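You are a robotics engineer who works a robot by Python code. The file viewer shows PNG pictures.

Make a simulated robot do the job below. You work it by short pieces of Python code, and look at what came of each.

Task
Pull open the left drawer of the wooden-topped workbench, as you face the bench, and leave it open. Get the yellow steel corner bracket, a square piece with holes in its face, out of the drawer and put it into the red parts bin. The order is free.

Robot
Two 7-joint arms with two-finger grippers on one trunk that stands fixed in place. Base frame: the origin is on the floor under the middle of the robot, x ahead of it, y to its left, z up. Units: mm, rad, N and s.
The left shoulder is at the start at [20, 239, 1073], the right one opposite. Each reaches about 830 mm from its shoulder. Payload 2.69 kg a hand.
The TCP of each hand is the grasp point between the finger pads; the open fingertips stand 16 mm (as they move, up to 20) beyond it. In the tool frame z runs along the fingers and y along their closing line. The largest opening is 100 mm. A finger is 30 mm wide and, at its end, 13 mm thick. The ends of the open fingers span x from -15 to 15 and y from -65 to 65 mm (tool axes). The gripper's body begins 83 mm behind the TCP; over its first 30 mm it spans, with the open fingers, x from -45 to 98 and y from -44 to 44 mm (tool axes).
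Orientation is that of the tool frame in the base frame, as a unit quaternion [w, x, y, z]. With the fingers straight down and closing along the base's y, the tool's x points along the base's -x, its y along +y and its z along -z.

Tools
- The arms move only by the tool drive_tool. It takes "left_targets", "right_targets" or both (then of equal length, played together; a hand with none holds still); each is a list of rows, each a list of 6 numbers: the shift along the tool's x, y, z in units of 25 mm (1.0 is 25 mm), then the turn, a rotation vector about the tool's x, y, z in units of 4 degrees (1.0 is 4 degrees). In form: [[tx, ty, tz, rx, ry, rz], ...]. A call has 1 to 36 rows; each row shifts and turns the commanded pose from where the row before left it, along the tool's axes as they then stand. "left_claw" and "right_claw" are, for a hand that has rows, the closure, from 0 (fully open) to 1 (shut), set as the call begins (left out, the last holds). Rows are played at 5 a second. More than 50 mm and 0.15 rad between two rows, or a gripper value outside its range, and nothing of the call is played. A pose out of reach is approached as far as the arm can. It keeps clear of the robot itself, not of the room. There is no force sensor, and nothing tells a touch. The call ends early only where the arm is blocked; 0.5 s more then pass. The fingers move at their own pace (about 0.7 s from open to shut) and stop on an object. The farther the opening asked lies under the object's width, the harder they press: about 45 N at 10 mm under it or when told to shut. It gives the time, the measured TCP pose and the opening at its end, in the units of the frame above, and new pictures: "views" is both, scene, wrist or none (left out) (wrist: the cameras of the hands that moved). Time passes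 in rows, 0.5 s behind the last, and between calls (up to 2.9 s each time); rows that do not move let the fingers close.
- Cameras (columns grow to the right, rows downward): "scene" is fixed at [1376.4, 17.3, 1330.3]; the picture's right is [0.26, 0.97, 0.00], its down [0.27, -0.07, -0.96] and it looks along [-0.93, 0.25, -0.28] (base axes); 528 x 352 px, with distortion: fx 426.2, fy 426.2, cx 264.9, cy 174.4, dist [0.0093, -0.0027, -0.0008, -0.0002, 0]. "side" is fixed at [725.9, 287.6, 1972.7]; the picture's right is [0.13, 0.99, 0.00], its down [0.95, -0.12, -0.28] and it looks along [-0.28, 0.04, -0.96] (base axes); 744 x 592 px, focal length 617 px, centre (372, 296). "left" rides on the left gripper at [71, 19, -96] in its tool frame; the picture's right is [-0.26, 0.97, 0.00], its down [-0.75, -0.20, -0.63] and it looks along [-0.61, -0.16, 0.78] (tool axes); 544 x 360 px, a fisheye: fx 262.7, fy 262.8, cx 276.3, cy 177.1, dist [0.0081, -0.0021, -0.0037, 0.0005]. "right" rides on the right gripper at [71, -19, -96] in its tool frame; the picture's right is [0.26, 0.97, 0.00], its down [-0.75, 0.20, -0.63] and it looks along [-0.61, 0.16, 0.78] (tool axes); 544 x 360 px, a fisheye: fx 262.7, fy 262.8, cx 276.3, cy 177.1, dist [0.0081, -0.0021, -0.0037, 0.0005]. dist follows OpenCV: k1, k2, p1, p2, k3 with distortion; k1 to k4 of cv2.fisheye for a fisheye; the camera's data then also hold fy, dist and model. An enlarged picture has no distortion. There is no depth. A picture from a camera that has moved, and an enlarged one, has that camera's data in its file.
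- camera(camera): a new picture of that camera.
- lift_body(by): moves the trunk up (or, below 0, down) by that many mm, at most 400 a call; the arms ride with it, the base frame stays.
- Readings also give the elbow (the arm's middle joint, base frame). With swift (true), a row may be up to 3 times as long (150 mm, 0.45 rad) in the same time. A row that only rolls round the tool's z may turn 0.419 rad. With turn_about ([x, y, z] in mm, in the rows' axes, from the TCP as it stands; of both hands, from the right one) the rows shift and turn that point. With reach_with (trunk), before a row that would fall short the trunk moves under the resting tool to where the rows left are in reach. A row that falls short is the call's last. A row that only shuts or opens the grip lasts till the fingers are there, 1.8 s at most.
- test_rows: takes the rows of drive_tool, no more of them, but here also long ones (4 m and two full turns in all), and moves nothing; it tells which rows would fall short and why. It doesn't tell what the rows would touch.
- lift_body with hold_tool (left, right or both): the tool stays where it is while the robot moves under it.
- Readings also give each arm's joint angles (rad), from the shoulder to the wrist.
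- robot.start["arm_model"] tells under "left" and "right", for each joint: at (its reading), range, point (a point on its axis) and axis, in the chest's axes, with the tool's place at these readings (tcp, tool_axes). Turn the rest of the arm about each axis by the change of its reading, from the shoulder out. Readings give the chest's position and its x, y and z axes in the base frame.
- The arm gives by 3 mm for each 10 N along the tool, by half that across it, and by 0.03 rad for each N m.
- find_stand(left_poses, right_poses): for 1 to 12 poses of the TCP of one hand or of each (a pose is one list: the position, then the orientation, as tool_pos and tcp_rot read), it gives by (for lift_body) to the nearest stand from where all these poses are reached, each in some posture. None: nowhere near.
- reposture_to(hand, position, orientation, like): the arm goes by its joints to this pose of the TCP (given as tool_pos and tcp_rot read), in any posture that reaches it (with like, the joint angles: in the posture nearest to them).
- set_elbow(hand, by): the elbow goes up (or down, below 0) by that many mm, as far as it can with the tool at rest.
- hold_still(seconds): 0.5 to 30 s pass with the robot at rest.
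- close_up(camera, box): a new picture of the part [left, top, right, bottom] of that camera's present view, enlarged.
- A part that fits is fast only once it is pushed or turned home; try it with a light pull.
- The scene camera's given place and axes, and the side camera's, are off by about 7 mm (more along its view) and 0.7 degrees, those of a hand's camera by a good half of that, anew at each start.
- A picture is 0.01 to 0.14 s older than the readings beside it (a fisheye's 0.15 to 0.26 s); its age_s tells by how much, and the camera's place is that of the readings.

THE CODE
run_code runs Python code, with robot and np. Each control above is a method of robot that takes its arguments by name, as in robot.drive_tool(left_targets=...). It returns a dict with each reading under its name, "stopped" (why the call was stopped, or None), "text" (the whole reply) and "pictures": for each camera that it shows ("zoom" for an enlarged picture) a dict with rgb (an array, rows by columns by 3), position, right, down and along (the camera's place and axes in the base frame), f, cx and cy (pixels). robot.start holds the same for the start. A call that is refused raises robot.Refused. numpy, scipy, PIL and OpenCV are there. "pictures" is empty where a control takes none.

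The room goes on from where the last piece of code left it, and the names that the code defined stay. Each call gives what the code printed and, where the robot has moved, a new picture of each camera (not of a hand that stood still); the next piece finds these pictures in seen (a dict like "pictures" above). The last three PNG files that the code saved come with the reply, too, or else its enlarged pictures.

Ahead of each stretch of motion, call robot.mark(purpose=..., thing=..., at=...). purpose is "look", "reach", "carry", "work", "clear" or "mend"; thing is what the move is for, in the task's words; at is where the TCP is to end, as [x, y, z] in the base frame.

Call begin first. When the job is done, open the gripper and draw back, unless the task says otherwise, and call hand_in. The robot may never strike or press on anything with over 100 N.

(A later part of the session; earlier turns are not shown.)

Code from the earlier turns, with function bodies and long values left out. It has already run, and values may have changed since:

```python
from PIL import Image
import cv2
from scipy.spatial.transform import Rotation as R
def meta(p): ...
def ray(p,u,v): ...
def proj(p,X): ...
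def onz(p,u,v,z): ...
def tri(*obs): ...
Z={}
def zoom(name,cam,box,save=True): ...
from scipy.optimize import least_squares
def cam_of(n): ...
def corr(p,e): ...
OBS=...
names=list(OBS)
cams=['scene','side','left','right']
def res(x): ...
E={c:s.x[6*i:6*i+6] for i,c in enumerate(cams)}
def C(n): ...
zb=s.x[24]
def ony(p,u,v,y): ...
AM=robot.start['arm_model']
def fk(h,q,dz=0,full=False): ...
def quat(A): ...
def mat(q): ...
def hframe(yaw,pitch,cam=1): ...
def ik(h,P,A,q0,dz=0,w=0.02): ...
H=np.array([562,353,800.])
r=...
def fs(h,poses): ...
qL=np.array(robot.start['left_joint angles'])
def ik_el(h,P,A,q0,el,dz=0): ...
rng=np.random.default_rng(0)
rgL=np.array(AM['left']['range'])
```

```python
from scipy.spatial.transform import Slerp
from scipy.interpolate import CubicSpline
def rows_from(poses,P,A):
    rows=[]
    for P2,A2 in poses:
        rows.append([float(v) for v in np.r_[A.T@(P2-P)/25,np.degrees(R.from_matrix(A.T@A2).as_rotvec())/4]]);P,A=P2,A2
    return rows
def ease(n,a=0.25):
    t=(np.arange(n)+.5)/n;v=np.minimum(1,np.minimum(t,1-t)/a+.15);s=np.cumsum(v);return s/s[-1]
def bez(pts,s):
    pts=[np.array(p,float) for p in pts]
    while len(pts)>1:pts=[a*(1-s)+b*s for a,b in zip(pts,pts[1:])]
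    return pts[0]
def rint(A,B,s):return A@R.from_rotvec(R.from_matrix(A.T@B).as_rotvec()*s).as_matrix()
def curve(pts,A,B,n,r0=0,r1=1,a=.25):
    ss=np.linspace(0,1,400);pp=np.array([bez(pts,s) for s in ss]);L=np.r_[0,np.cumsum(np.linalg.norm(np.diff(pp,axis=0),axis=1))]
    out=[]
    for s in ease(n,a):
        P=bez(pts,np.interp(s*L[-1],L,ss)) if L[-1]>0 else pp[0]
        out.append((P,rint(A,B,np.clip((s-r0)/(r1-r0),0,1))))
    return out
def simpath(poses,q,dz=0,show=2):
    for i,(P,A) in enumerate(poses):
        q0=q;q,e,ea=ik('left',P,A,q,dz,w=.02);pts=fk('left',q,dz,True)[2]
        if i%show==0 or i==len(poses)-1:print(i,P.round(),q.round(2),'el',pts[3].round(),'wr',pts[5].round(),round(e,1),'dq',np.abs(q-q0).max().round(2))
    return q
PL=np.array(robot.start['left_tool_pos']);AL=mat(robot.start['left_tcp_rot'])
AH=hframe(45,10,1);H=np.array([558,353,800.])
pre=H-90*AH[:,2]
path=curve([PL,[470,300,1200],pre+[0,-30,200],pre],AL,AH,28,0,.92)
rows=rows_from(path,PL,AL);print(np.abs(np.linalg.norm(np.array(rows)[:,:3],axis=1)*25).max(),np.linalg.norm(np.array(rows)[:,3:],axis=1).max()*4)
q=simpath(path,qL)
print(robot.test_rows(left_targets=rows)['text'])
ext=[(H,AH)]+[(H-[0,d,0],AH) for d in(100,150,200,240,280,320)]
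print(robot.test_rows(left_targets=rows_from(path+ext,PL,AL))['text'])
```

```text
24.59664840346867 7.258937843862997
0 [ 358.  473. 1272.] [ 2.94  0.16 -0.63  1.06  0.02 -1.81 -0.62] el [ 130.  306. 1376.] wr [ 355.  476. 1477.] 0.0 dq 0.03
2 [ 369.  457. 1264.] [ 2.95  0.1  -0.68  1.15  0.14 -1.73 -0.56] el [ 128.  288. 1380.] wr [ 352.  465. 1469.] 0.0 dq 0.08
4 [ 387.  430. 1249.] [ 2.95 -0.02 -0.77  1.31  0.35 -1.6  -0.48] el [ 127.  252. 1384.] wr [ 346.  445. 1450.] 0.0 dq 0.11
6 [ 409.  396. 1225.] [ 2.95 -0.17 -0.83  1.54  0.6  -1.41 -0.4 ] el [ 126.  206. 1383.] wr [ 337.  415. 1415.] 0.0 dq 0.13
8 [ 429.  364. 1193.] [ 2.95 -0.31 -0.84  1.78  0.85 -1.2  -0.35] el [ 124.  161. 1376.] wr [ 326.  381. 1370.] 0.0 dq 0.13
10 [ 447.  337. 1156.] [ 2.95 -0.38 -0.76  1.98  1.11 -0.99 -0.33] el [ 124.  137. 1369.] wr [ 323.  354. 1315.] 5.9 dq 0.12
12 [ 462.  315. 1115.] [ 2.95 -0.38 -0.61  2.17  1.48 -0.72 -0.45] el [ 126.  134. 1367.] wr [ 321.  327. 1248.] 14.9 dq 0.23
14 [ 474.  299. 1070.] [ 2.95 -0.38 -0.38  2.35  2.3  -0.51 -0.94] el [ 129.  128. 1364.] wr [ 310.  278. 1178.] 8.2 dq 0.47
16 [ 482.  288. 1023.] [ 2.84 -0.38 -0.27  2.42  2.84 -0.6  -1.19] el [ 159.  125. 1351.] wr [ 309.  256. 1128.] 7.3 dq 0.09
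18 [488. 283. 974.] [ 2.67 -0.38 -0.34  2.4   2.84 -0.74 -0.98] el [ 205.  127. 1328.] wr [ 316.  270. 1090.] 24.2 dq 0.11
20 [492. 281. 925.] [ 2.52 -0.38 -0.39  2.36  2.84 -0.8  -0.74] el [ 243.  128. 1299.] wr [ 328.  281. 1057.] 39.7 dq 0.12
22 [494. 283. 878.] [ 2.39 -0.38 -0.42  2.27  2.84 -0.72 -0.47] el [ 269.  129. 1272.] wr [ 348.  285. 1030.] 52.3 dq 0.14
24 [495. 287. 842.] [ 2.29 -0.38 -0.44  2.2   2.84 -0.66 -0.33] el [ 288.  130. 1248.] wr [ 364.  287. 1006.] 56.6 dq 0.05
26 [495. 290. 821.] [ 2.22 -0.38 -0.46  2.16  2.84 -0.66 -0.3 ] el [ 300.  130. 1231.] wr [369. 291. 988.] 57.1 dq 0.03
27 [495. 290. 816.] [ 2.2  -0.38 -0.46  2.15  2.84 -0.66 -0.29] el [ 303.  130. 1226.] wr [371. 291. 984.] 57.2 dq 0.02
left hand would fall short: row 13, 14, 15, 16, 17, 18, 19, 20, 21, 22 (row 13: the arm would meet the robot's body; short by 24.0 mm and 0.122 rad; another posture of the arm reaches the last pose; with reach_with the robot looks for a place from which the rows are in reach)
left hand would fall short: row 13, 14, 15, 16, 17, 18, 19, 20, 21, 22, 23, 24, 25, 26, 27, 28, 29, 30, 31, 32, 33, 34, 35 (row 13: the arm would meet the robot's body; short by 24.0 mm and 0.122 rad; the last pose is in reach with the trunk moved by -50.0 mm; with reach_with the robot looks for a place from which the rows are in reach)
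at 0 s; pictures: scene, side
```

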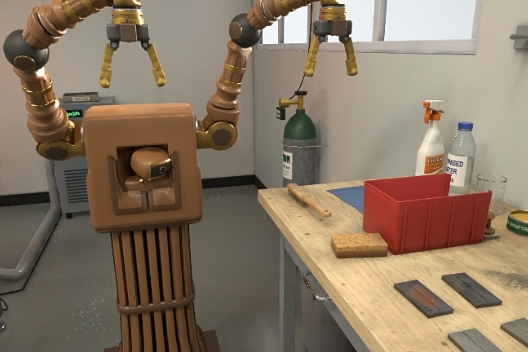

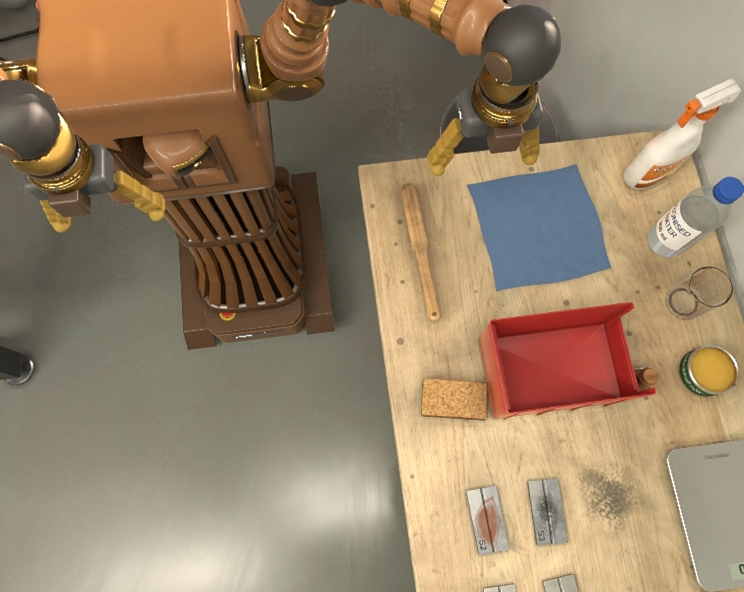

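```python
pre=H-90*AH[:,2]
opts={}
for nm,q0 in(('A',[1.84,0.18,0.25,1.76,-2.44,-1.49,-1.64]),('B',[1.84,0.18,0.25,1.76,0.7,1.49,1.51])):
    q,e,ea,pts=ik_el('left',pre,AH,np.array(q0),np.array([250,330,1200]));opts[nm]=q
    print(nm,q.round(2),pts[3].round())
    for s in np.linspace(0,1,11):
        P,A,pts,_=fk('left',qL*(1-s)+q*s,0,True);print('  ',round(s,1),P.round(),'z',A[:,2].round(2),'x',A[:,0].round(2),'wr',pts[5].round(),'el',pts[3].round())
```

```text
A [ 1.8   0.21  0.47  1.96 -2.43 -1.84 -1.68] [ 355.  293. 1113.]
   0.0 [ 356.  479. 1274.] z [ 0. -0. -1.] x [-1.  0. -0.] wr [ 356.  479. 1479.] el [ 133.  309. 1375.]
   0.1 [ 360.  484. 1217.] z [-0.3   0.12 -0.95] x [-0.94  0.15  0.31] wr [ 421.  460. 1411.] el [ 168.  308. 1361.]
   0.2 [ 361.  491. 1171.] z [-0.53  0.27 -0.8 ] x [-0.75  0.27  0.6 ] wr [ 471.  435. 1335.] el [ 201.  306. 1345.]
   0.3 [ 367.  497. 1134.] z [-0.67  0.45 -0.59] x [-0.46  0.36  0.81] wr [ 505.  405. 1255.] el [ 232.  305. 1324.]
   0.4 [ 381.  501. 1102.] z [-0.69  0.63 -0.35] x [-0.11  0.39  0.91] wr [ 523.  371. 1174.] el [ 260.  303. 1300.]
   0.5 [ 404.  498. 1067.] z [-0.58  0.8  -0.14] x [0.26 0.35 0.9 ] wr [ 524.  334. 1096.] el [ 285.  301. 1273.]
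   0.6 [ 434.  486. 1027.] z [-0.37  0.93  0.01] x [0.57 0.22 0.79] wr [ 510.  295. 1025.] el [ 306.  299. 1244.]
   0.7 [464. 460. 978.] z [-0.09  0.99  0.07] x [0.79 0.03 0.61] wr [483. 256. 963.] el [ 324.  298. 1213.]
   0.8 [487. 418. 923.] z [0.2  0.98 0.05] x [ 0.89 -0.21  0.41] wr [446. 217. 913.] el [ 339.  296. 1181.]
   0.9 [499. 361. 866.] z [ 0.48  0.88 -0.04] x [ 0.85 -0.45  0.25] wr [401. 181. 875.] el [ 349.  294. 1147.]
   1.0 [495. 290. 816.] z [ 0.7   0.7  -0.17] x [ 0.72 -0.68  0.17] wr [353. 148. 851.] el [ 355.  293. 1113.]
B [1.8  0.21 0.47 1.96 0.71 1.84 1.46] [ 355.  293. 1113.]
   0.0 [ 356.  479. 1274.] z [ 0. -0. -1.] x [-1.  0. -0.] wr [ 356.  479. 1479.] el [ 133.  309. 1375.]
   0.1 [ 456.  470. 1210.] z [ 0.17  0.05 -0.98] x [-0.98 -0.1  -0.18] wr [ 421.  460. 1411.] el [ 168.  308. 1361.]
   0.2 [ 543.  447. 1144.] z [ 0.35  0.06 -0.94] x [-0.9  -0.24 -0.35] wr [ 471.  435. 1335.] el [ 201.  306. 1345.]
   0.3 [ 609.  415. 1079.] z [ 0.51  0.05 -0.86] x [-0.77 -0.42 -0.48] wr [ 505.  405. 1255.] el [ 232.  305. 1324.]
   0.4 [ 654.  382. 1017.] z [ 0.64  0.05 -0.77] x [-0.58 -0.63 -0.53] wr [ 523.  371. 1174.] el [ 260.  303. 1300.]
   0.5 [676. 354. 960.] z [ 0.74  0.1  -0.66] x [-0.33 -0.81 -0.49] wr [ 524.  334. 1096.] el [ 285.  301. 1273.]
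   0.6 [674. 332. 909.] z [ 0.8   0.18 -0.57] x [-0.06 -0.92 -0.38] wr [ 510.  295. 1025.] el [ 306.  299. 1244.]
   0.7 [652. 318. 865.] z [ 0.83  0.3  -0.48] x [ 0.21 -0.95 -0.24] wr [483. 256. 963.] el [ 324.  298. 1213.]
   0.8 [611. 308. 833.] z [ 0.81  0.44 -0.39] x [ 0.44 -0.89 -0.1 ] wr [445. 217. 913.] el [ 339.  296. 1181.]
   0.9 [557. 300. 816.] z [ 0.76  0.58 -0.29] x [ 0.62 -0.79  0.04] wr [401. 181. 875.] el [ 349.  294. 1147.]
   1.0 [495. 290. 816.] z [ 0.7   0.7  -0.17] x [ 0.72 -0.68  0.17] wr [352. 148. 851.] el [ 355.  293. 1113.]
at 0 s; pictures: none, as the robot has not moved
```

```python
def hand_pts(w=100):
    p=[]
    o=w/2+15
    for sy in(-1,1):
        for sx in(-15,15):
            for t in np.linspace(0,1,5):
                p.append([sx,sy*(o*(1-t)+max(46,0)*t),20*(1-t)-80*t])
        for x in(-45,0,50,98):
            for z in(-83,-115):p.append([x,sy*44,z])
    for z in(-150,-205):
        for a in np.arange(8)*np.pi/4:p.append([50*np.cos(a),50*np.sin(a),z])
    return np.array(p,float)
BOX={'top':([149,334,864],[2000,1000,905]),'stuff':([170,385,900],[700,500,960]),'bin':([505,498,900],[662,738,1030]),'face':([200,383,750],[2000,900,866])}
def sdf(X,b):
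    lo,hi=np.array(b[0]),np.array(b[1]);d=np.maximum(lo-X,X-hi);return np.linalg.norm(np.maximum(d,0),axis=1)+np.minimum(d.max(1),0)
def clear(P,A,w,boxes=None):
    X=hand_pts(w)@A.T+P;return {k:round(float(sdf(X,b).min())) for k,b in (boxes or BOX).items()}
AH=hframe(45,10,1);H=np.array([558,353,800.])
nb=np.cross(AH[:,1],[1,0,0]);nb*=np.sign(nb[1]);nb/=np.linalg.norm(nb);print(nb,AH.round(3))
pre=H-80*nb
qe,e,ea,pts=ik_el('left',pre,AH,opts['B'],np.array([250,330,1200]));print(qe.round(2))
N=24;S=np.linspace(0,1,N+1)
def qp(c,s):
    c=c.reshape(2,7);return qL*(1-s)+qe*s+c[0]*np.sin(np.pi*s)+c[1]*np.sin(2*np.pi*s)
hp=hand_pts(60)
def f(c):
    Q=np.array([qp(c,s) for s in S]);F=[fk('left',q,0,True) for q in Q];P=np.array([x[0] for x in F]);r=[]
    r+=list(np.diff(P,axis=0).ravel()/25);r+=list(np.diff(Q,axis=0).ravel()/.12)
    for s,x,q in zip(S,F,Q):
        X=hp@x[1].T+x[0];d=min(sdf(X,b).min() for b in BOX.values())
        r.append(max(0,min(90,50+200*(1-s))-d)/5);r.append(max(0,.12-q[1])*30);r.append(max(0,q[0]-2.935)*50)
    return np.array(r)
s_=least_squares(f,np.zeros(14),max_nfev=30);cB=s_.x
def jpath(n):return [fk('left',qp(cB,s)) for s in ease(n)]
for s in S[::2]:
    q=qp(cB,s);P,A,pts,_=fk('left',q,0,True);print(round(s,2),P.round(),q.round(2),clear(P,A,60),'wr',pts[5].round())
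path=jpath(26);path[-1]=(pre,AH)
rows=rows_from(path,PL,AL);print(np.linalg.norm(np.array(rows)[:,:3],axis=1).max()*25,np.linalg.norm(np.array(rows)[:,3:],axis=1).max()*4)
ext=[(H,AH)]+[(H-[0,d,0],AH) for d in(100,150,200,230,260,290,320)]
print(robot.test_rows(left_targets=rows_from(path+ext,PL,AL))['text'])
```

```text
[-0.          0.97028753 -0.24195479] [[ 0.718  0.     0.696]
 [-0.676 -0.242  0.696]
 [ 0.168 -0.97  -0.174]]
[1.78 0.18 0.52 1.73 0.71 1.71 1.3 ]
0.0 [ 356.  479. 1274.] [ 2.93  0.17 -0.63  1.03  0.   -1.83 -0.65] {'top': 349, 'stuff': 294, 'bin': 261, 'face': 388} wr [ 356.  479. 1479.]
0.08 [ 404.  462. 1230.] [ 2.94  0.21 -0.54  1.16  0.09 -1.62 -0.49] {'top': 298, 'stuff': 243, 'bin': 197, 'face': 337} wr [ 377.  482. 1432.]
0.17 [ 448.  431. 1191.] [ 2.93  0.25 -0.44  1.3   0.17 -1.4  -0.33] {'top': 253, 'stuff': 198, 'bin': 144, 'face': 292} wr [ 397.  470. 1385.]
0.25 [ 486.  390. 1154.] [ 2.92  0.27 -0.33  1.45  0.23 -1.15 -0.18] {'top': 211, 'stuff': 156, 'bin': 116, 'face': 250} wr [ 415.  441. 1339.]
0.33 [ 517.  344. 1115.] [ 2.89  0.26 -0.23  1.6   0.27 -0.88 -0.04] {'top': 170, 'stuff': 115, 'bin': 126, 'face': 209} wr [ 429.  397. 1292.]
0.42 [ 540.  298. 1072.] [ 2.85  0.23 -0.12  1.75  0.3  -0.59  0.09] {'top': 126, 'stuff': 93, 'bin': 157, 'face': 175} wr [ 435.  345. 1242.]
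0.5 [ 556.  255. 1028.] [ 2.77  0.19 -0.01  1.87  0.32 -0.27  0.23] {'top': 98, 'stuff': 96, 'bin': 176, 'face': 156} wr [ 434.  292. 1189.]
0.58 [568. 219. 987.] [2.67 0.16 0.1  1.97 0.34 0.06 0.37] {'top': 90, 'stuff': 123, 'bin': 205, 'face': 152} wr [ 428.  244. 1134.]
0.67 [579. 192. 952.] [2.54 0.13 0.2  2.01 0.37 0.4  0.53] {'top': 106, 'stuff': 130, 'bin': 238, 'face': 162} wr [ 420.  205. 1080.]
0.75 [590. 181. 922.] [2.38 0.11 0.29 2.01 0.42 0.74 0.7 ] {'top': 105, 'stuff': 149, 'bin': 262, 'face': 166} wr [ 414.  175. 1027.]
0.83 [598. 191. 892.] [2.19 0.12 0.37 1.95 0.5  1.07 0.89] {'top': 110, 'stuff': 161, 'bin': 274, 'face': 161} wr [414. 152. 973.]
0.92 [592. 227. 858.] [1.99 0.15 0.45 1.85 0.6  1.39 1.09] {'top': 79, 'stuff': 130, 'bin': 243, 'face': 131} wr [416. 138. 916.]
1.0 [558. 275. 819.] [1.78 0.18 0.52 1.73 0.71 1.71 1.3 ] {'top': 25, 'stuff': 86, 'bin': 193, 'face': 73} wr [415. 133. 855.]
38.18032662916244 12.32903252355168
every row is in reach
at 0 s; pictures: scene, side
```

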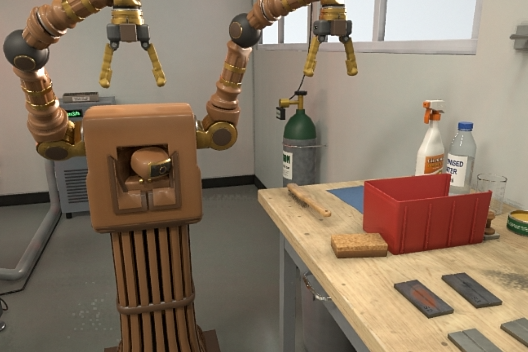

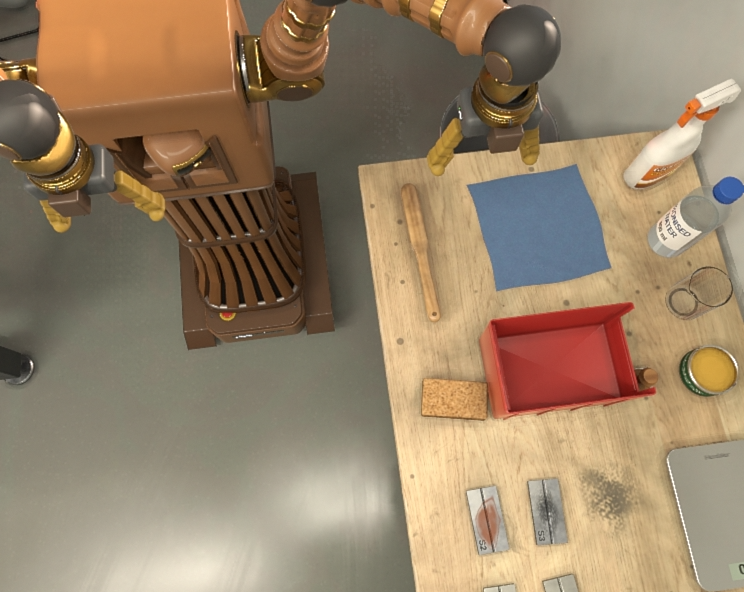

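```python
def retime(fn,s0,s1,n=None,vmax=42,wmax=7.8,a=.25):
    ss=np.linspace(s0,s1,200);F=[fn(s) for s in ss]
    d=[max(np.linalg.norm(b[0]-a_[0])/vmax,np.degrees(np.linalg.norm(R.from_matrix(a_[1].T@b[1]).as_rotvec()))/wmax) for a_,b in zip(F,F[1:])]
    L=np.r_[0,np.cumsum(d)]
    if n is None:
        n=2
        while np.diff(np.r_[0,ease(n,a)]).max()*L[-1]>1:n+=1
    return [fn(np.interp(e*L[-1],L,ss)) for e in ease(n,a)]
state={'P':PL.copy(),'A':AL.copy()}
def report(r):
    global last
    last=r
    P=np.array(r['left_tool_pos']);A=mat(r['left_tcp_rot'])
    print('stopped',r['stopped'],'t',r['time_s'],'TCP',P,'err',(P-state['P']).round(1),'rot err',np.degrees(R.from_matrix(A@state['A'].T).as_rotvec()).round(1),'w',r['left_width'])
    print(' q',r['left_joint angles'],'elbow',r['left_elbow'],'chest',r.get('chest position'))
def go(poses,claw=None,views='none',**kw):
    rows=rows_from(poses,state['P'],state['A'])
    a=dict(left_targets=rows,views=views,**kw)
    if claw is not None:a['left_claw']=claw
    r=robot.drive_tool(**a);state['P'],state['A']=np.array(poses[-1][0],float),poses[-1][1];report(r);return r
fn=lambda s:fk('left',qp(cB,s))
p1=retime(fn,0,0.70,a=.18);p2=retime(fn,0.70,1,a=.3);p2[-1]=(pre,AH);print(len(p1),len(p2))
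t=robot.test_rows(left_targets=rows_from(p1+p2[1::3]+[p2[-1]],PL,AL))['text'];print(t)
if 'every row' in t:
    robot.mark(purpose='reach',thing='handle of the left drawer',at=[558,353,800])
    r=go(p1,claw=0.55)
```

```text
16 13
every row is in reach
stopped None t 4.3 TCP [580.8 187.1 937.2] err [-2.7  1.7 -2. ] rot err [-0.1  0.1 -0.1] w 44.9
 q [2.34, 0.447, 0.52, 2.023, 0.623, 0.728, 0.044] elbow [252.4, 363.5, 1262.4] chest [19.2, 0.9, 1074.0]
at 4 s; pictures: scene, left, side
```

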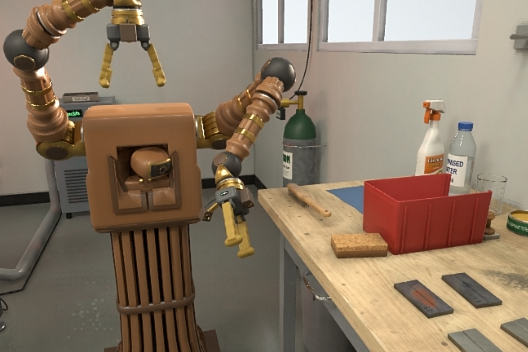

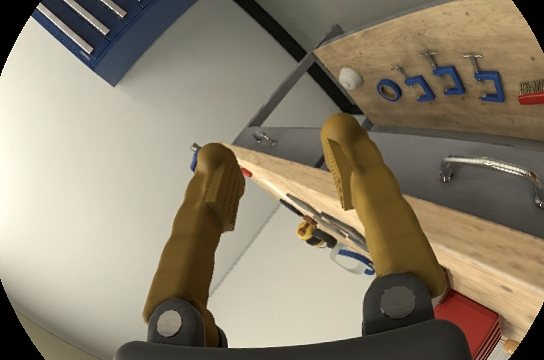

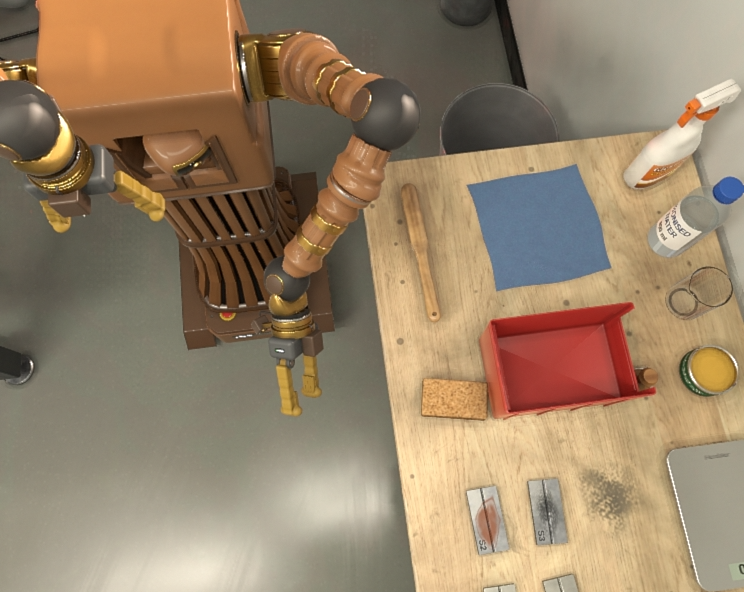

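```python
p=zoom('lh1','left',[425,120,544,240])
pc=corr(p,E['left'])
for X in([514,358,802],[562,352,799],[612,358,800],[507.5,383,800],[627.7,384,800]):print(X,proj(p,X).round(),proj(pc,X).round())
ext=[(H,AH)]+[(H-[0,d,0],AH) for d in(50,100,150,200,230,260,290,320)]
t=robot.test_rows(left_targets=rows_from(p2+ext,state['P'],state['A']))['text'];print(t)
if 'every row' in t: r=go(p2)
```

```text
lh1 (544, 544, 3) 522.2 -331.0 261.6
[514, 358, 802] [476. 264.] [440. 276.]
[562, 352, 799] [240. 223.] [223. 234.]
[612, 358, 800] [ 89. 220.] [ 81. 230.]
[507.5, 383, 800] [522. 312.] [485. 321.]
[627.7, 384, 800] [ 72. 248.] [ 66. 256.]
every row is in reach
stopped None t 7.6 TCP [556.  276.9 815.9] err [-2.   1.5 -3.5] rot err [-0.1 -0.1 -0.1] w 44.9
 q [1.634, 0.361, 0.761, 1.731, 0.469, 1.848, 1.101] elbow [329.2, 334.1, 1070.0] chest [19.2, 0.9, 1074.0]
at 8 s; pictures: scene, left, side, lh1.png
```

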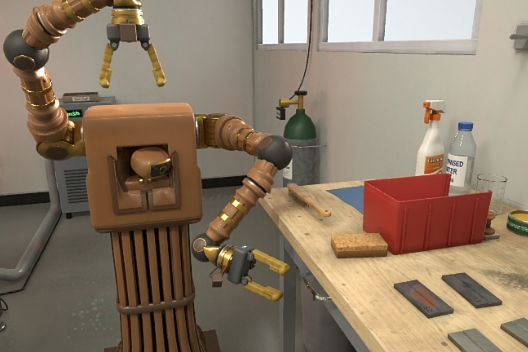

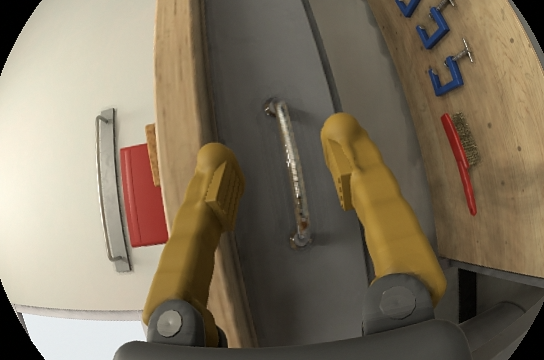

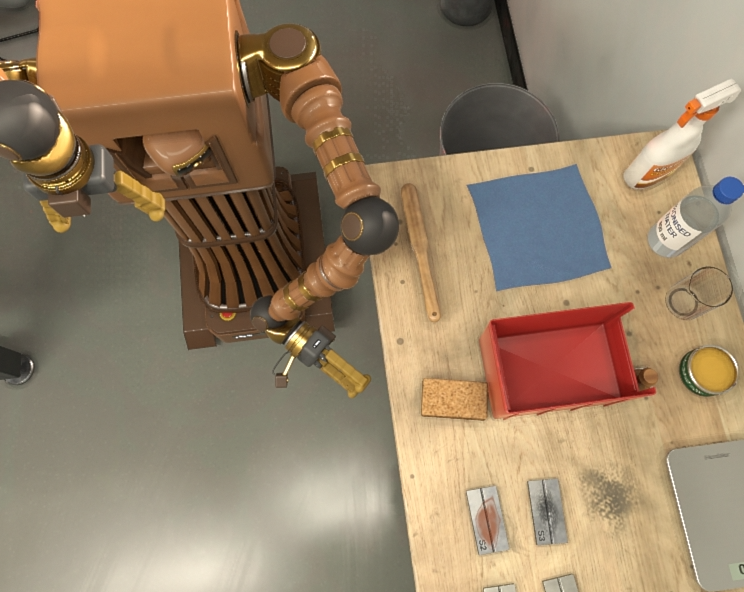

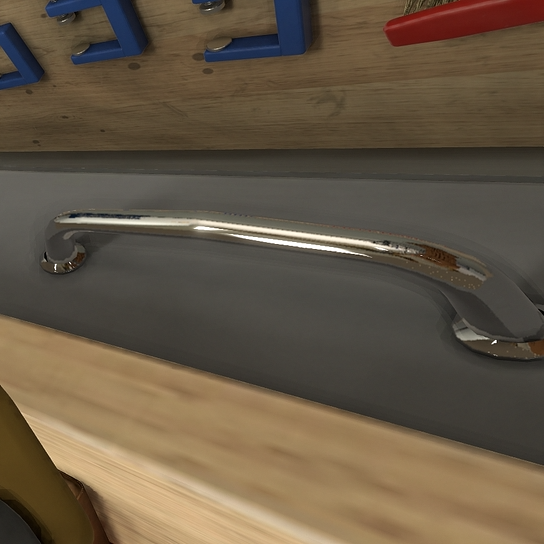

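```python
p=zoom('lh2','left',[215,85,385,260])
pc=corr(p,E['left'])
for X in([514,358,802],[562,352,799],[612,358,800],[507.5,383,800],[627.7,384,800]):print(X,proj(p,X).round(),proj(pc,X).round())
Pm=np.array(last['left_tool_pos']);Am=mat(last['left_tcp_rot'])
for s in(-1,1):
    for z in(0,16):print(s,z,proj(p,Pm+Am@[0,s*22.5,z]).round(),proj(pc,Pm+Am@[0,s*22.5,z]).round())
```

```text
lh2 (544, 544, 3) 739.8 194.0 287.3
[514, 358, 802] [252. 454.] [263. 458.]
[562, 352, 799] [232. 274.] [244. 286.]
[612, 358, 800] [192. 104.] [206. 124.]
[507.5, 383, 800] [251. 466.] [261. 469.]
[627.7, 384, 800] [178.  87.] [192. 105.]
-1 0 [ 59. 293.] [ 90. 310.]
-1 16 [ 71. 238.] [ 99. 257.]
1 0 [326. 236.] [337. 259.]
1 16 [313. 184.] [325. 208.]
at 8 s; pictures: lh2.png
```

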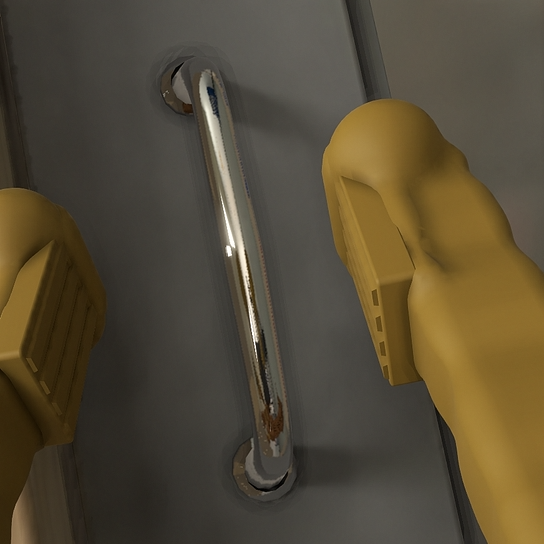

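```python
OBS['footF']=[('lh1',64,257),('lh2',191,86)]
OBS['footN']=[('lh1',499,333),('lh2',265,468)]
OBS['hmid']=[('lh1',196,226),('lh2',241,250),('h_scene',143,172),('h_right',224,258)]
def runBA():
    global names,E,PT,zb
    names=list(OBS)
    X0=np.array([tri(*[(Z[n],u,v) for n,u,v in OBS[k]])[0] for k in names])
    s=least_squares(res,np.r_[np.zeros(24),905,X0.ravel()],x_scale='jac',loss='soft_l1')
    E={c:s.x[6*i:6*i+6] for i,c in enumerate(cams)};zb=s.x[24];PT=dict(zip(names,s.x[25:].reshape(-1,3)))
    print('cost',s.cost,len(s.fun),'zb',zb)
    for c in cams:print(c,E[c][:3].round(1),np.degrees(E[c][3:]).round(2))
runBA()
for k in('footF','footN','hmid','bin1','bin2','bin3','bin4','kb'):print(k,PT[k].round(1),[(proj(C(n),PT[k])-[u,v]).round(1) for n,u,v in OBS[k]])
for k in('footF','footN','hmid'):print('raw',k,tri(*[(Z[n],u,v) for n,u,v in OBS[k][:2]]))
```

```text
cost 22.58745574783232 192 zb 902.2457407630174
scene [11.3  1.2 -8.3] [-0.13  0.05  0.15]
side [-2.5 -2.  -9.1] [ 0.07  0.13 -0.06]
left [-3.5 -1.6 -8.7] [-0.04  0.08 -0.26]
right [-2.9  0.6  8.8] [ 0.1  -0.02  0.2 ]
footF [634.7 393.1 797.3] [array([-4.6,  0.1]), array([1. , 1.4])]
footN [505.4 394.4 797.5] [array([ 1.5, -1. ]), array([-2.8, -3.2])]
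hmid [570.2 352.2 797.6] [array([ 0.7, -0.2]), array([-0.1,  0.8]), array([0.3, 0.4]), array([-1.4,  5.1])]
bin1 [ 516.   505.2 1026.3] [array([-1.5,  0.1]), array([-0.3, -0.1]), array([1.4, 0. ])]
bin2 [ 662.7  505.3 1026.2] [array([ 0.6, -0.3]), array([-0.6,  0.5]), array([-0.2,  0.4])]
bin3 [ 661.1  736.1 1026.1] [array([-0.2, -0.1]), array([ 0.4, -0.1])]
bin4 [ 517.   737.  1026.6] [array([1. , 0.4]), array([-2.1,  0.2])]
kb [506.1 366.9 902.3] [array([0.3, 0.6]), array([-0.3, -0.2]), array([-0. , -0.4]), array([0., 0.]), array([-0.1, -0.4])]
raw footF (array([636.4, 400.6, 794.9]), [2.7, 2.7])
raw footN (array([507.7, 397.8, 796.7]), [4.5, 4.5])
raw hmid (array([572.2, 357.6, 796.4]), [3.9, 3.9])
at 8 s; pictures: none, as the robot has not moved
```

```python
H=np.array([568,355.5,800.])
BOX['top']=([149,334,863],[2000,1000,903]);BOX['face']=([200,393,740],[2000,900,866])
q=np.array(last['left_joint angles']);print(fk('left',q,0,True)[2][3].round(),last['left_elbow'])
p3=curve([state['P'],H],AH,AH,6)
for P,A in p3:
    q,e,ea=ik('left',P,A,q);pts=fk('left',q,0,True)[2]
    seg=np.array([pts[3]*(1-s)+pts[5]*s for s in np.linspace(0,1,20)])
    print(P.round(),q.round(2),pts[3].round(),'forearm axis to top',sdf(seg,BOX['top']).min().round(),clear(P,A,45))
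zoom('fa','side',[230,180,430,420])
```

```text
[ 348.  333. 1066.] [329.2, 334.1, 1070.0]
[559. 283. 817.] [1.64 0.37 0.75 1.73 0.46 1.83 1.1 ] [ 347.  337. 1067.] forearm axis to top 109.0 {'top': 23, 'stuff': 86, 'bin': 189, 'face': 77}
[561. 299. 814.] [1.64 0.41 0.73 1.73 0.44 1.8  1.1 ] [ 344.  347. 1068.] forearm axis to top 99.0 {'top': 19, 'stuff': 77, 'bin': 175, 'face': 61}
[563. 315. 810.] [1.64 0.43 0.71 1.72 0.42 1.77 1.11] [ 340.  356. 1068.] forearm axis to top 88.0 {'top': 17, 'stuff': 70, 'bin': 161, 'face': 44}
[565. 332. 806.] [1.65 0.46 0.69 1.72 0.4  1.74 1.11] [ 336.  365. 1067.] forearm axis to top 77.0 {'top': 14, 'stuff': 67, 'bin': 148, 'face': 28}
[567. 348. 802.] [1.65 0.49 0.67 1.71 0.37 1.71 1.12] [ 333.  374. 1067.] forearm axis to top 65.0 {'top': 12, 'stuff': 65, 'bin': 135, 'face': 12}
[568. 356. 800.] [1.65 0.5  0.66 1.7  0.36 1.69 1.12] [ 331.  378. 1067.] forearm axis to top 60.0 {'top': 13, 'stuff': 64, 'bin': 130, 'face': 4}
fa (592, 744, 3) 1522.7 475.6 286.1
at 8 s; pictures: fa.png
```

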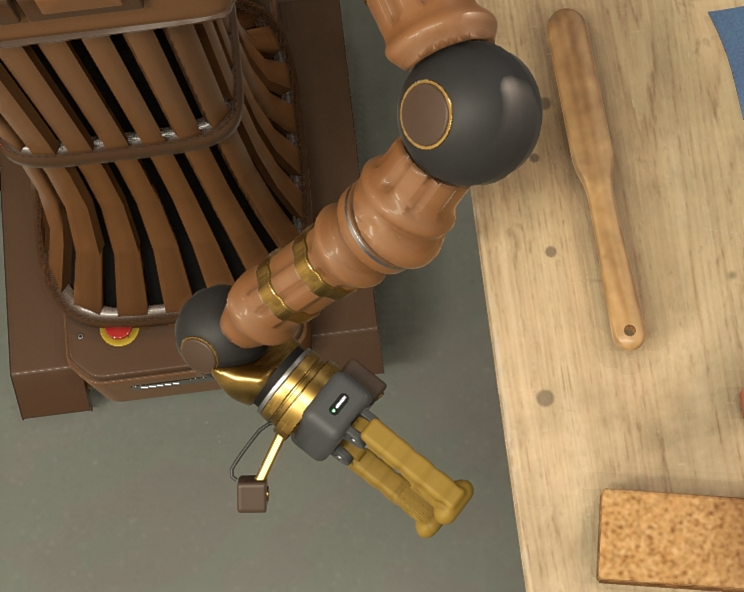

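```python
H=np.array([569,353.0,801.])
robot.mark(purpose='reach',thing='handle of the left drawer',at=[567,354,797.5])
r=go(curve([state['P'],H],AH,AH,6,a=.35))
zoom('lh3','left',[190,70,400,280])
zoom('ch3','scene',[255,235,375,315])
```

```text
stopped None t 10.0 TCP [568.4 355.1 800.5] err [-0.6  2.1 -0.5] rot err [-0.1 -0.1 -0.2] w 44.9
 q [1.648, 0.499, 0.661, 1.703, 0.365, 1.698, 1.121] elbow [312.4, 378.2, 1073.8] chest [19.2, 0.8, 1074.0]
lh3 (544, 544, 3) 594.0 218.5 277.9
ch3 (354, 528, 3) 1875.4 43.6 -265.6
at 10 s; pictures: scene, left, side, lh3.png, ch3.png
```

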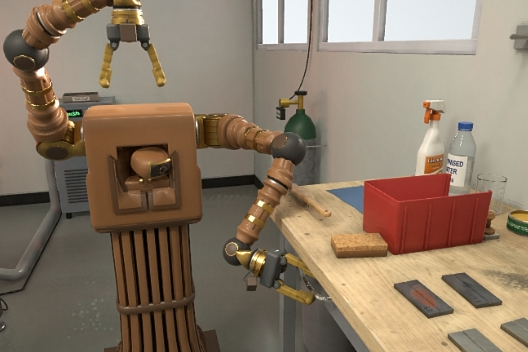

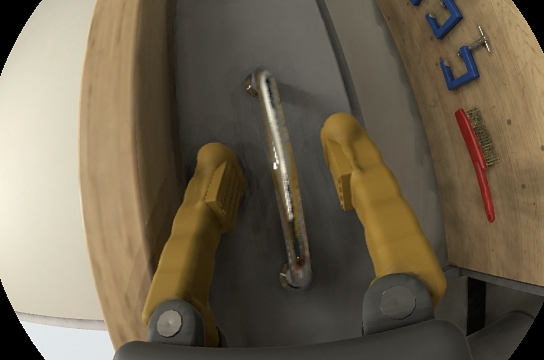

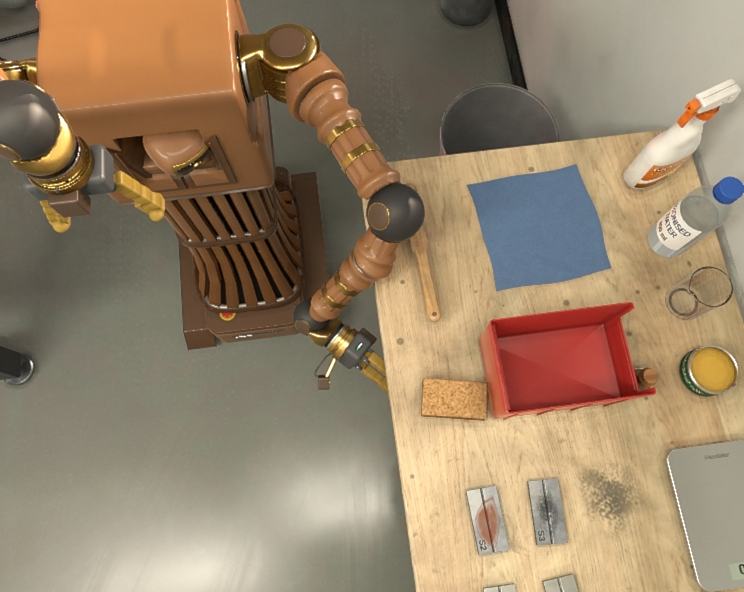

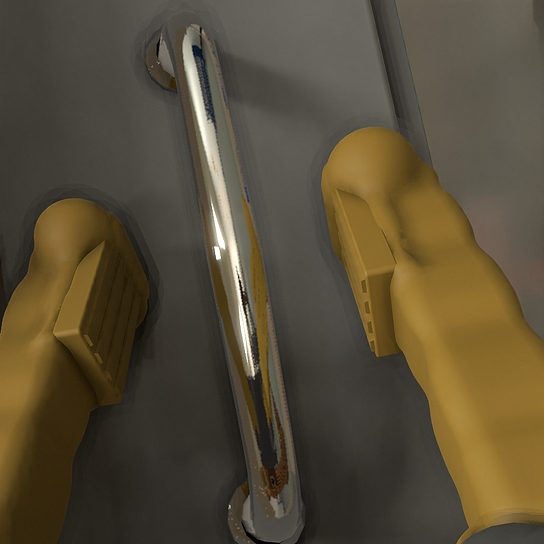

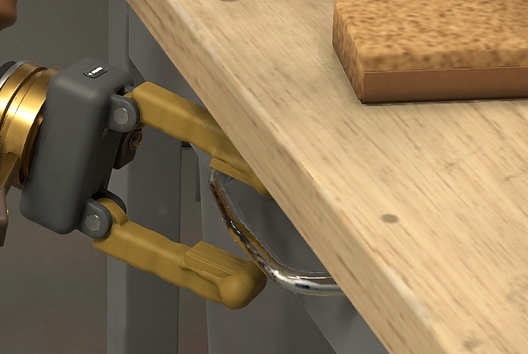

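```python
OBS['hmid']+=[('lh3',230,250)];OBS['footN']+=[('lh3',267,515)];OBS['footF']+=[('lh3',177,55)]
runBA()
Pm=np.array(last['left_tool_pos']);Am=mat(last['left_tcp_rot'])
for k in('footF','footN','hmid'):print(k,PT[k].round(1),(Am.T@(PT[k]-Pm)).round(1),[(proj(C(n),PT[k])-[u,v]).round(1) for n,u,v in OBS[k]])
print(proj(C('ch3'),Pm),proj(C('ch3'),PT['hmid']),proj(C('lh3'),Pm))
for s in(-1,1):print(proj(C('ch3'),Pm+Am@[0,s*22.5,0]),proj(C('lh3'),Pm+Am@[0,s*22.5,0]))
pull=curve([H,H-[0,280,0]],AH,AH,20)
print(robot.test_rows(left_targets=rows_from(pull,state['P'],state['A']))['text'])
```

```text
cost 30.129575990120934 198 zb 901.909740933641
scene [ 9.5  0.6 -5. ] [-0.17  0.04  0.4 ]
side [-1.4 -2.5 -5.9] [ 0.06 -0.06  0.06]
left [-3.3 -4.  -6.8] [-0.2  -0.26 -0.45]
right [-3.6 -0.5  8.4] [ 0.14 -0.15  0.18]
footF [632.9 383.4 800.7] [27.  -7.  64.6] [array([-3.9, -0.6]), array([-2. ,  0.5]), array([2.6, 0.7])]
footN [508.  385.8 799.3] [-64.1  -6.3 -20.7] [array([ 2.3, -2.9]), array([-2.2,  0.1]), array([-0.9, -2.4])]
hmid [571.6 347.6 799.6] [ 7.2  2.7 -2.8] [array([0.9, 2. ]), array([-2. ,  0.5]), array([-0.2, -0.1]), array([-4.9, 10.5]), array([ 3.2, -0.2])]
[250.41948012 223.63989227] [239.17112748 230.33633235] [229.14187113 270.36424517]
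[261.21676269 185.33123948] [131.95470069 289.81521215]
[239.72806427 261.57293098] [332.13320209 249.75163787]
every row is in reach
at 10 s; pictures: scene, side
```

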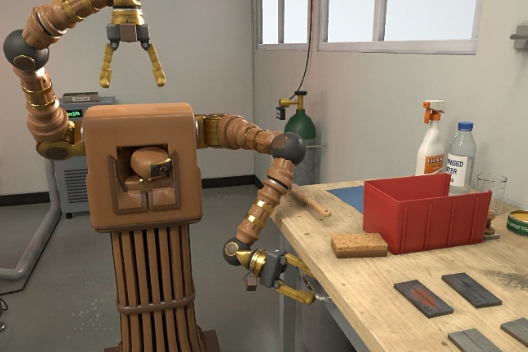

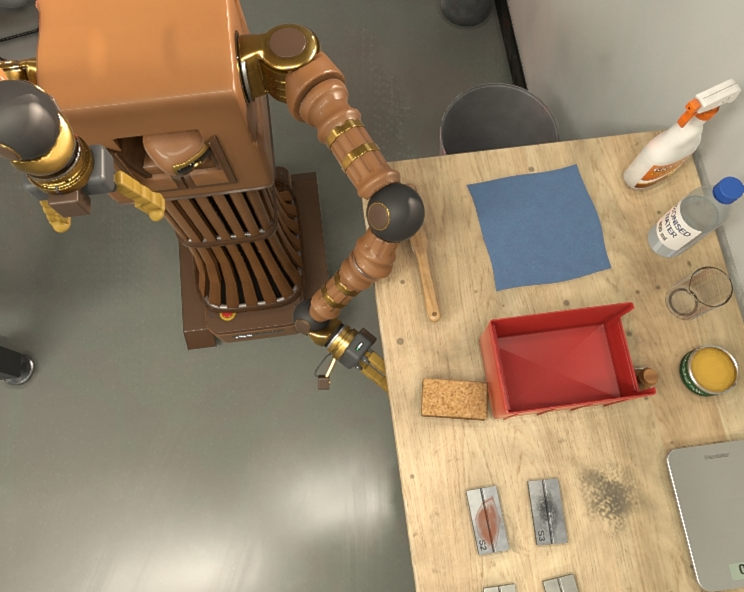

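```python
robot.mark(purpose='work',thing='left drawer',at=[568,165,800])
r=go([(H,AH)],claw=1.0)
if 5<r['left_width']<20:
    r=go(curve([H,H-[0,190,0]],AH,AH,14,a=.3))
```

```text
stopped None t 10.8 TCP [567.3 353.8 797.8] err [-1.7  0.8 -3.2] rot err [-0.2  0.4 -0.2] w 9.4
 q [1.646, 0.501, 0.661, 1.703, 0.365, 1.693, 1.119] elbow [313.5, 378.3, 1074.3] chest [19.1, 0.7, 1074.2]
stopped None t 14.1 TCP [566.9 164.4 798.8] err [-2.1  1.4 -2.2] rot err [-0.   0.3  0.1] w 9.4
 q [1.501, 0.079, 0.885, 1.452, 0.55, 1.908, 1.023] elbow [339.3, 244.3, 1032.6] chest [18.2, 0.1, 1072.2]
at 14 s; pictures: scene, left, side
```

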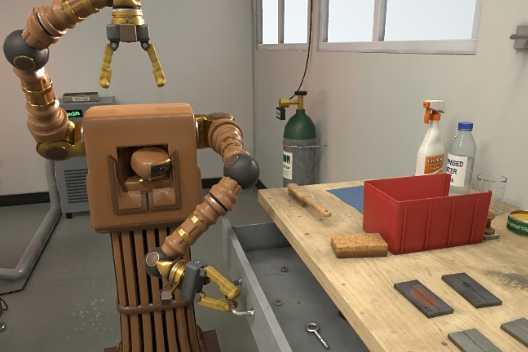

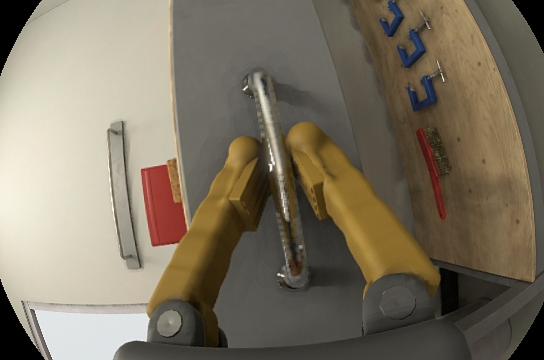

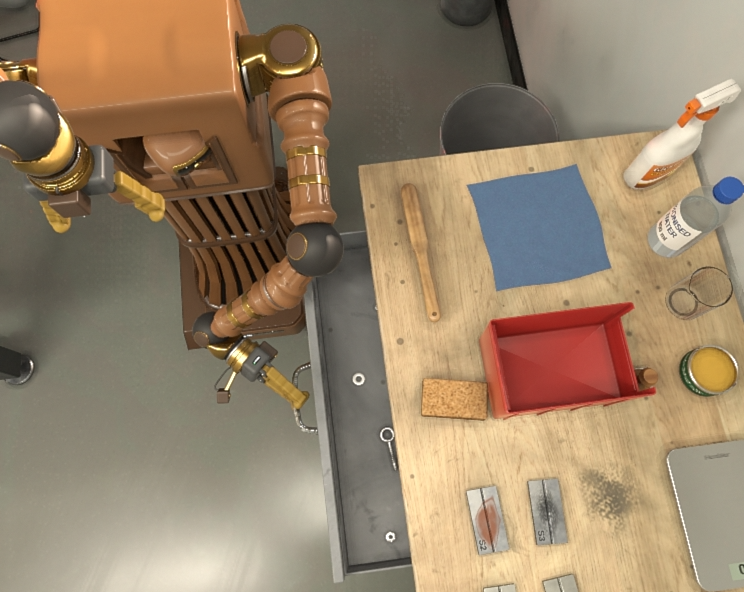

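```python
zoom('sd1','side',[290,220,440,592])
zoom('cd1','scene',[205,210,400,352])
for d in(240,270,300,330):
    print(d,robot.test_rows(left_targets=rows_from(curve([state['P'],H-[0,d,0]],AH,AH,8),state['P'],state['A']))['text'])
```

```text
sd1 (592, 744, 3) 982.4 383.1 120.9
cd1 (354, 528, 3) 1063.7 170.2 -88.9
240 every row is in reach
270 every row is in reach
300 every row is in reach
330 every row is in reach
at 14 s; pictures: scene, side, sd1.png, cd1.png
```

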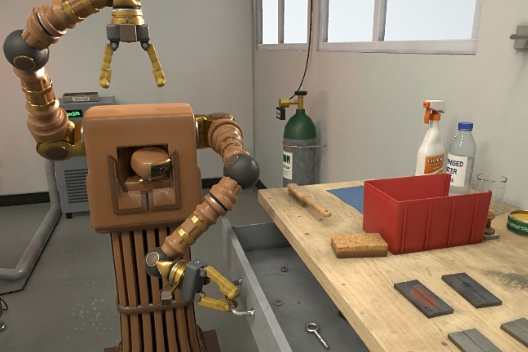

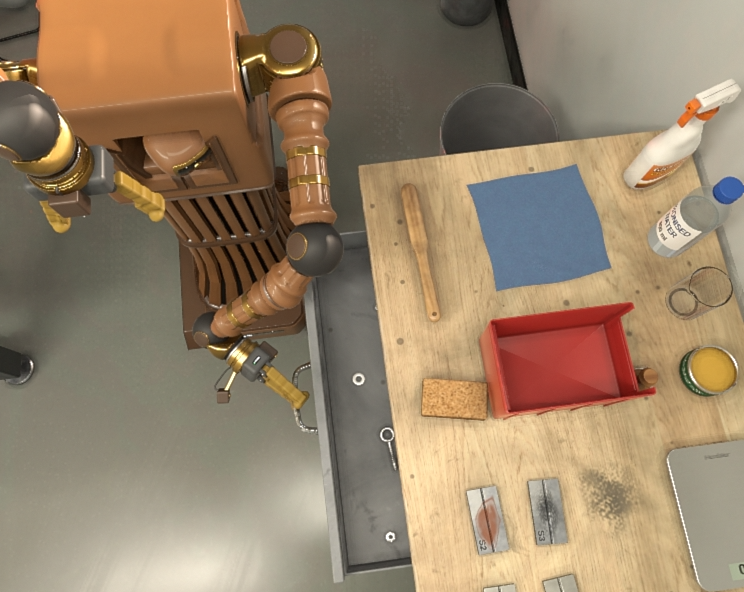

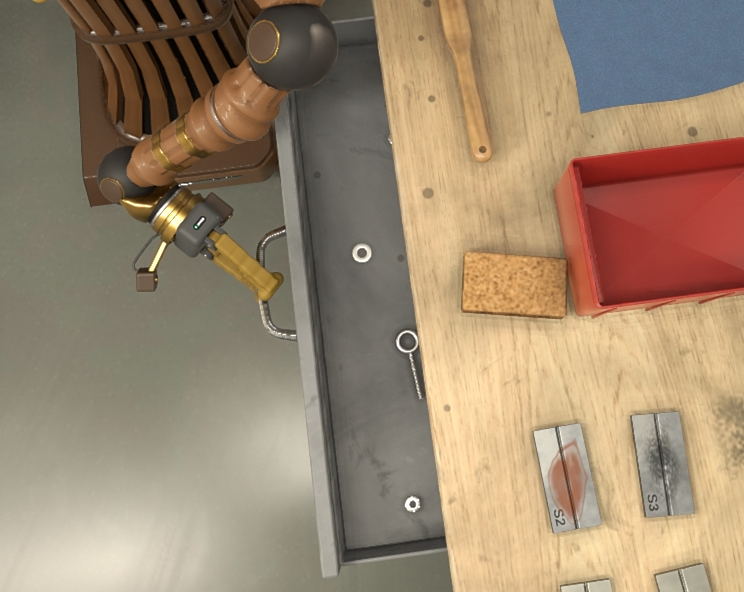

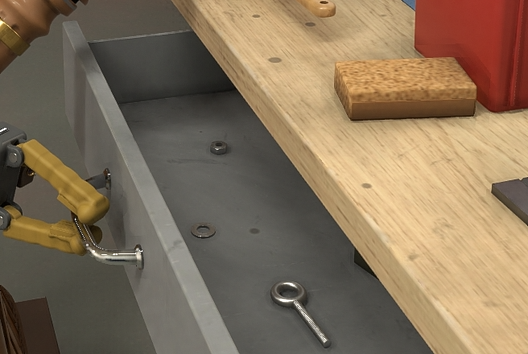

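```python
p=zoom('cd2','scene',[315,295,375,335])
im=np.clip((p['rgb']/255.)**0.5*255,0,255).astype('uint8');Image.fromarray(im).save('cd2.png')
print('washer',tri((C('sd1'),361.5,253),(C('cd1'),203,230)))
print('spot',tri((C('sd1'),401,258),(C('cd1'),254,231)))
print('eye',tri((C('sd1'),407,341),(C('cd1'),288,292)))
for z in(755,):print(onz(C('cd1'),355,263,z),onz(C('cd1'),375,277,z))
print('front top', tri((C('sd1'),289,0+18),(C('cd1'),76,21)), onz(C('sd1'),323,575,855),onz(C('sd1'),339,573,855))
```

```text
cd2 (354, 528, 3) 3755.8 -441.3 -1061.6
washer (array([539.1, 281.7, 750.9]), [0.3, 0.3])
spot (array([551.2, 329.5, 748.9]), [0.3, 0.3])
eye (array([653.4, 323.5, 754.7]), [0.3, 0.3])
[631.39543007 396.41255776 755.        ] [654.87960172 404.70289208 755.        ]
front top (array([255.1, 222.1, 857.7]), [7.2, 7.2]) [886.00993141 200.20290783 855.        ] [886.25089418 217.09967182 855.        ]
at 14 s; pictures: cd2.png
```

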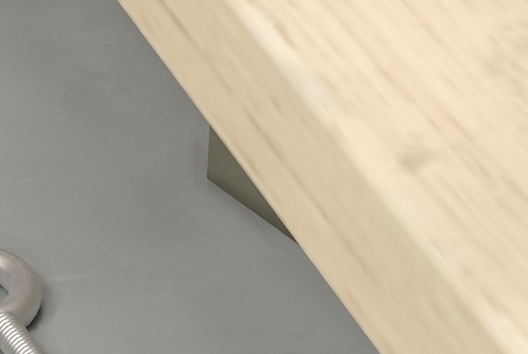

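```python
robot.mark(purpose='work',thing='left drawer',at=[567,64,799])
r=go(curve([state['P'],H-[0,290,0]],AH,AH,11,a=.25))
zoom('sd2','side',[300,360,440,500])
```

```text
stopped None t 16.7 TCP [567.   64.  797.6] err [-2.   1.  -3.4] rot err [-0.   0.3  0.1] w 9.4
 q [1.421, -0.194, 0.937, 1.14, 0.6, 1.911, 0.922] elbow [326.9, 153.2, 1008.9] chest [18.3, -0.2, 1072.2]
sd2 (592, 744, 3) 2610.3 380.5 -270.6
at 17 s; pictures: scene, left, side, sd2.png
```

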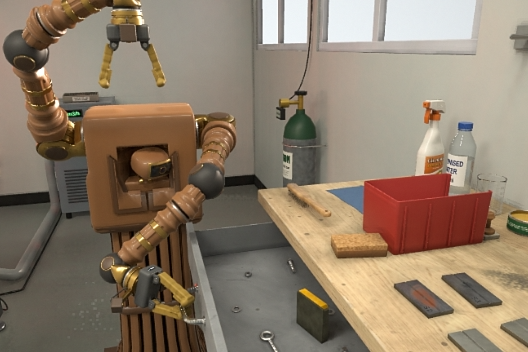

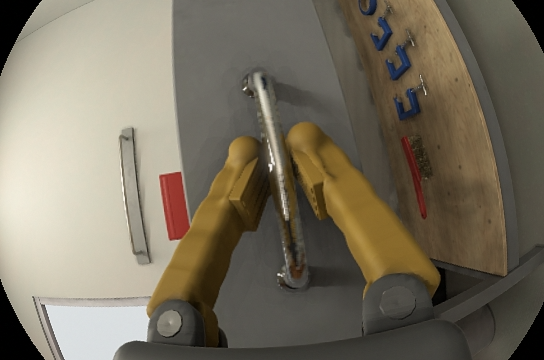

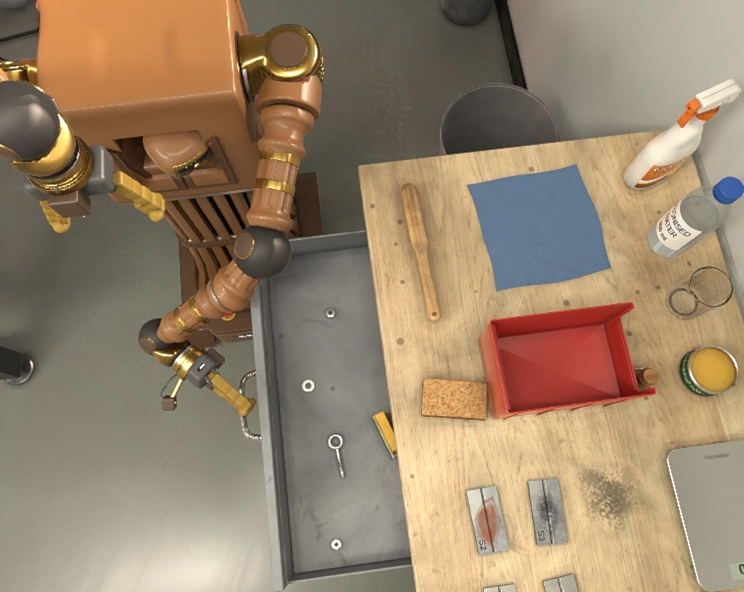

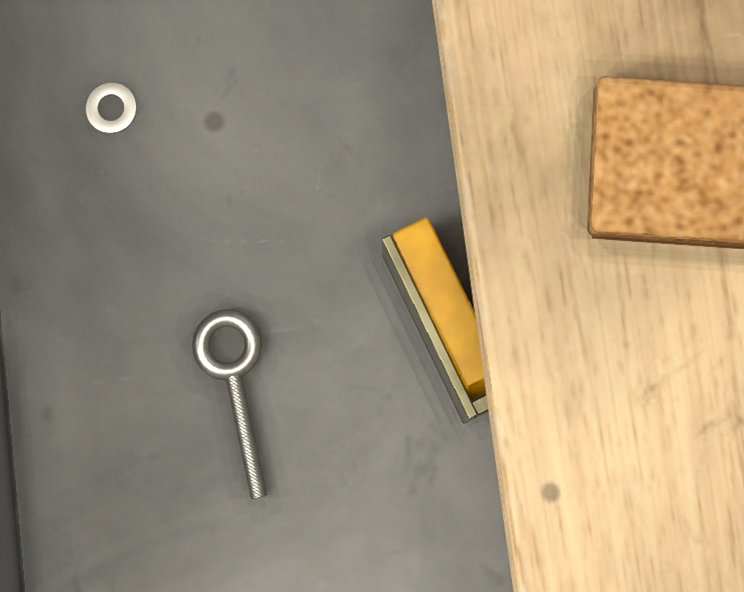

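```python
p=zoom('cd3','scene',[270,278,360,350])
im=np.clip((p['rgb']/255.)**0.6*255,0,255).astype('uint8');Image.fromarray(cv2.resize(im,None,fx=2,fy=2,interpolation=cv2.INTER_CUBIC)).save('cd3.png')
zoom('sd3','side',[345,395,430,475])
p=zoom('cd4','scene',[180,205,400,352])
```

```text
cd3 (354, 528, 3) 2097.4 17.3 -509.7
sd3 (592, 744, 3) 4568.0 257.3 -732.6
cd4 (354, 528, 3) 1023.8 203.7 -72.9
at 17 s; pictures: cd3.png, sd3.png, cd4.png
```

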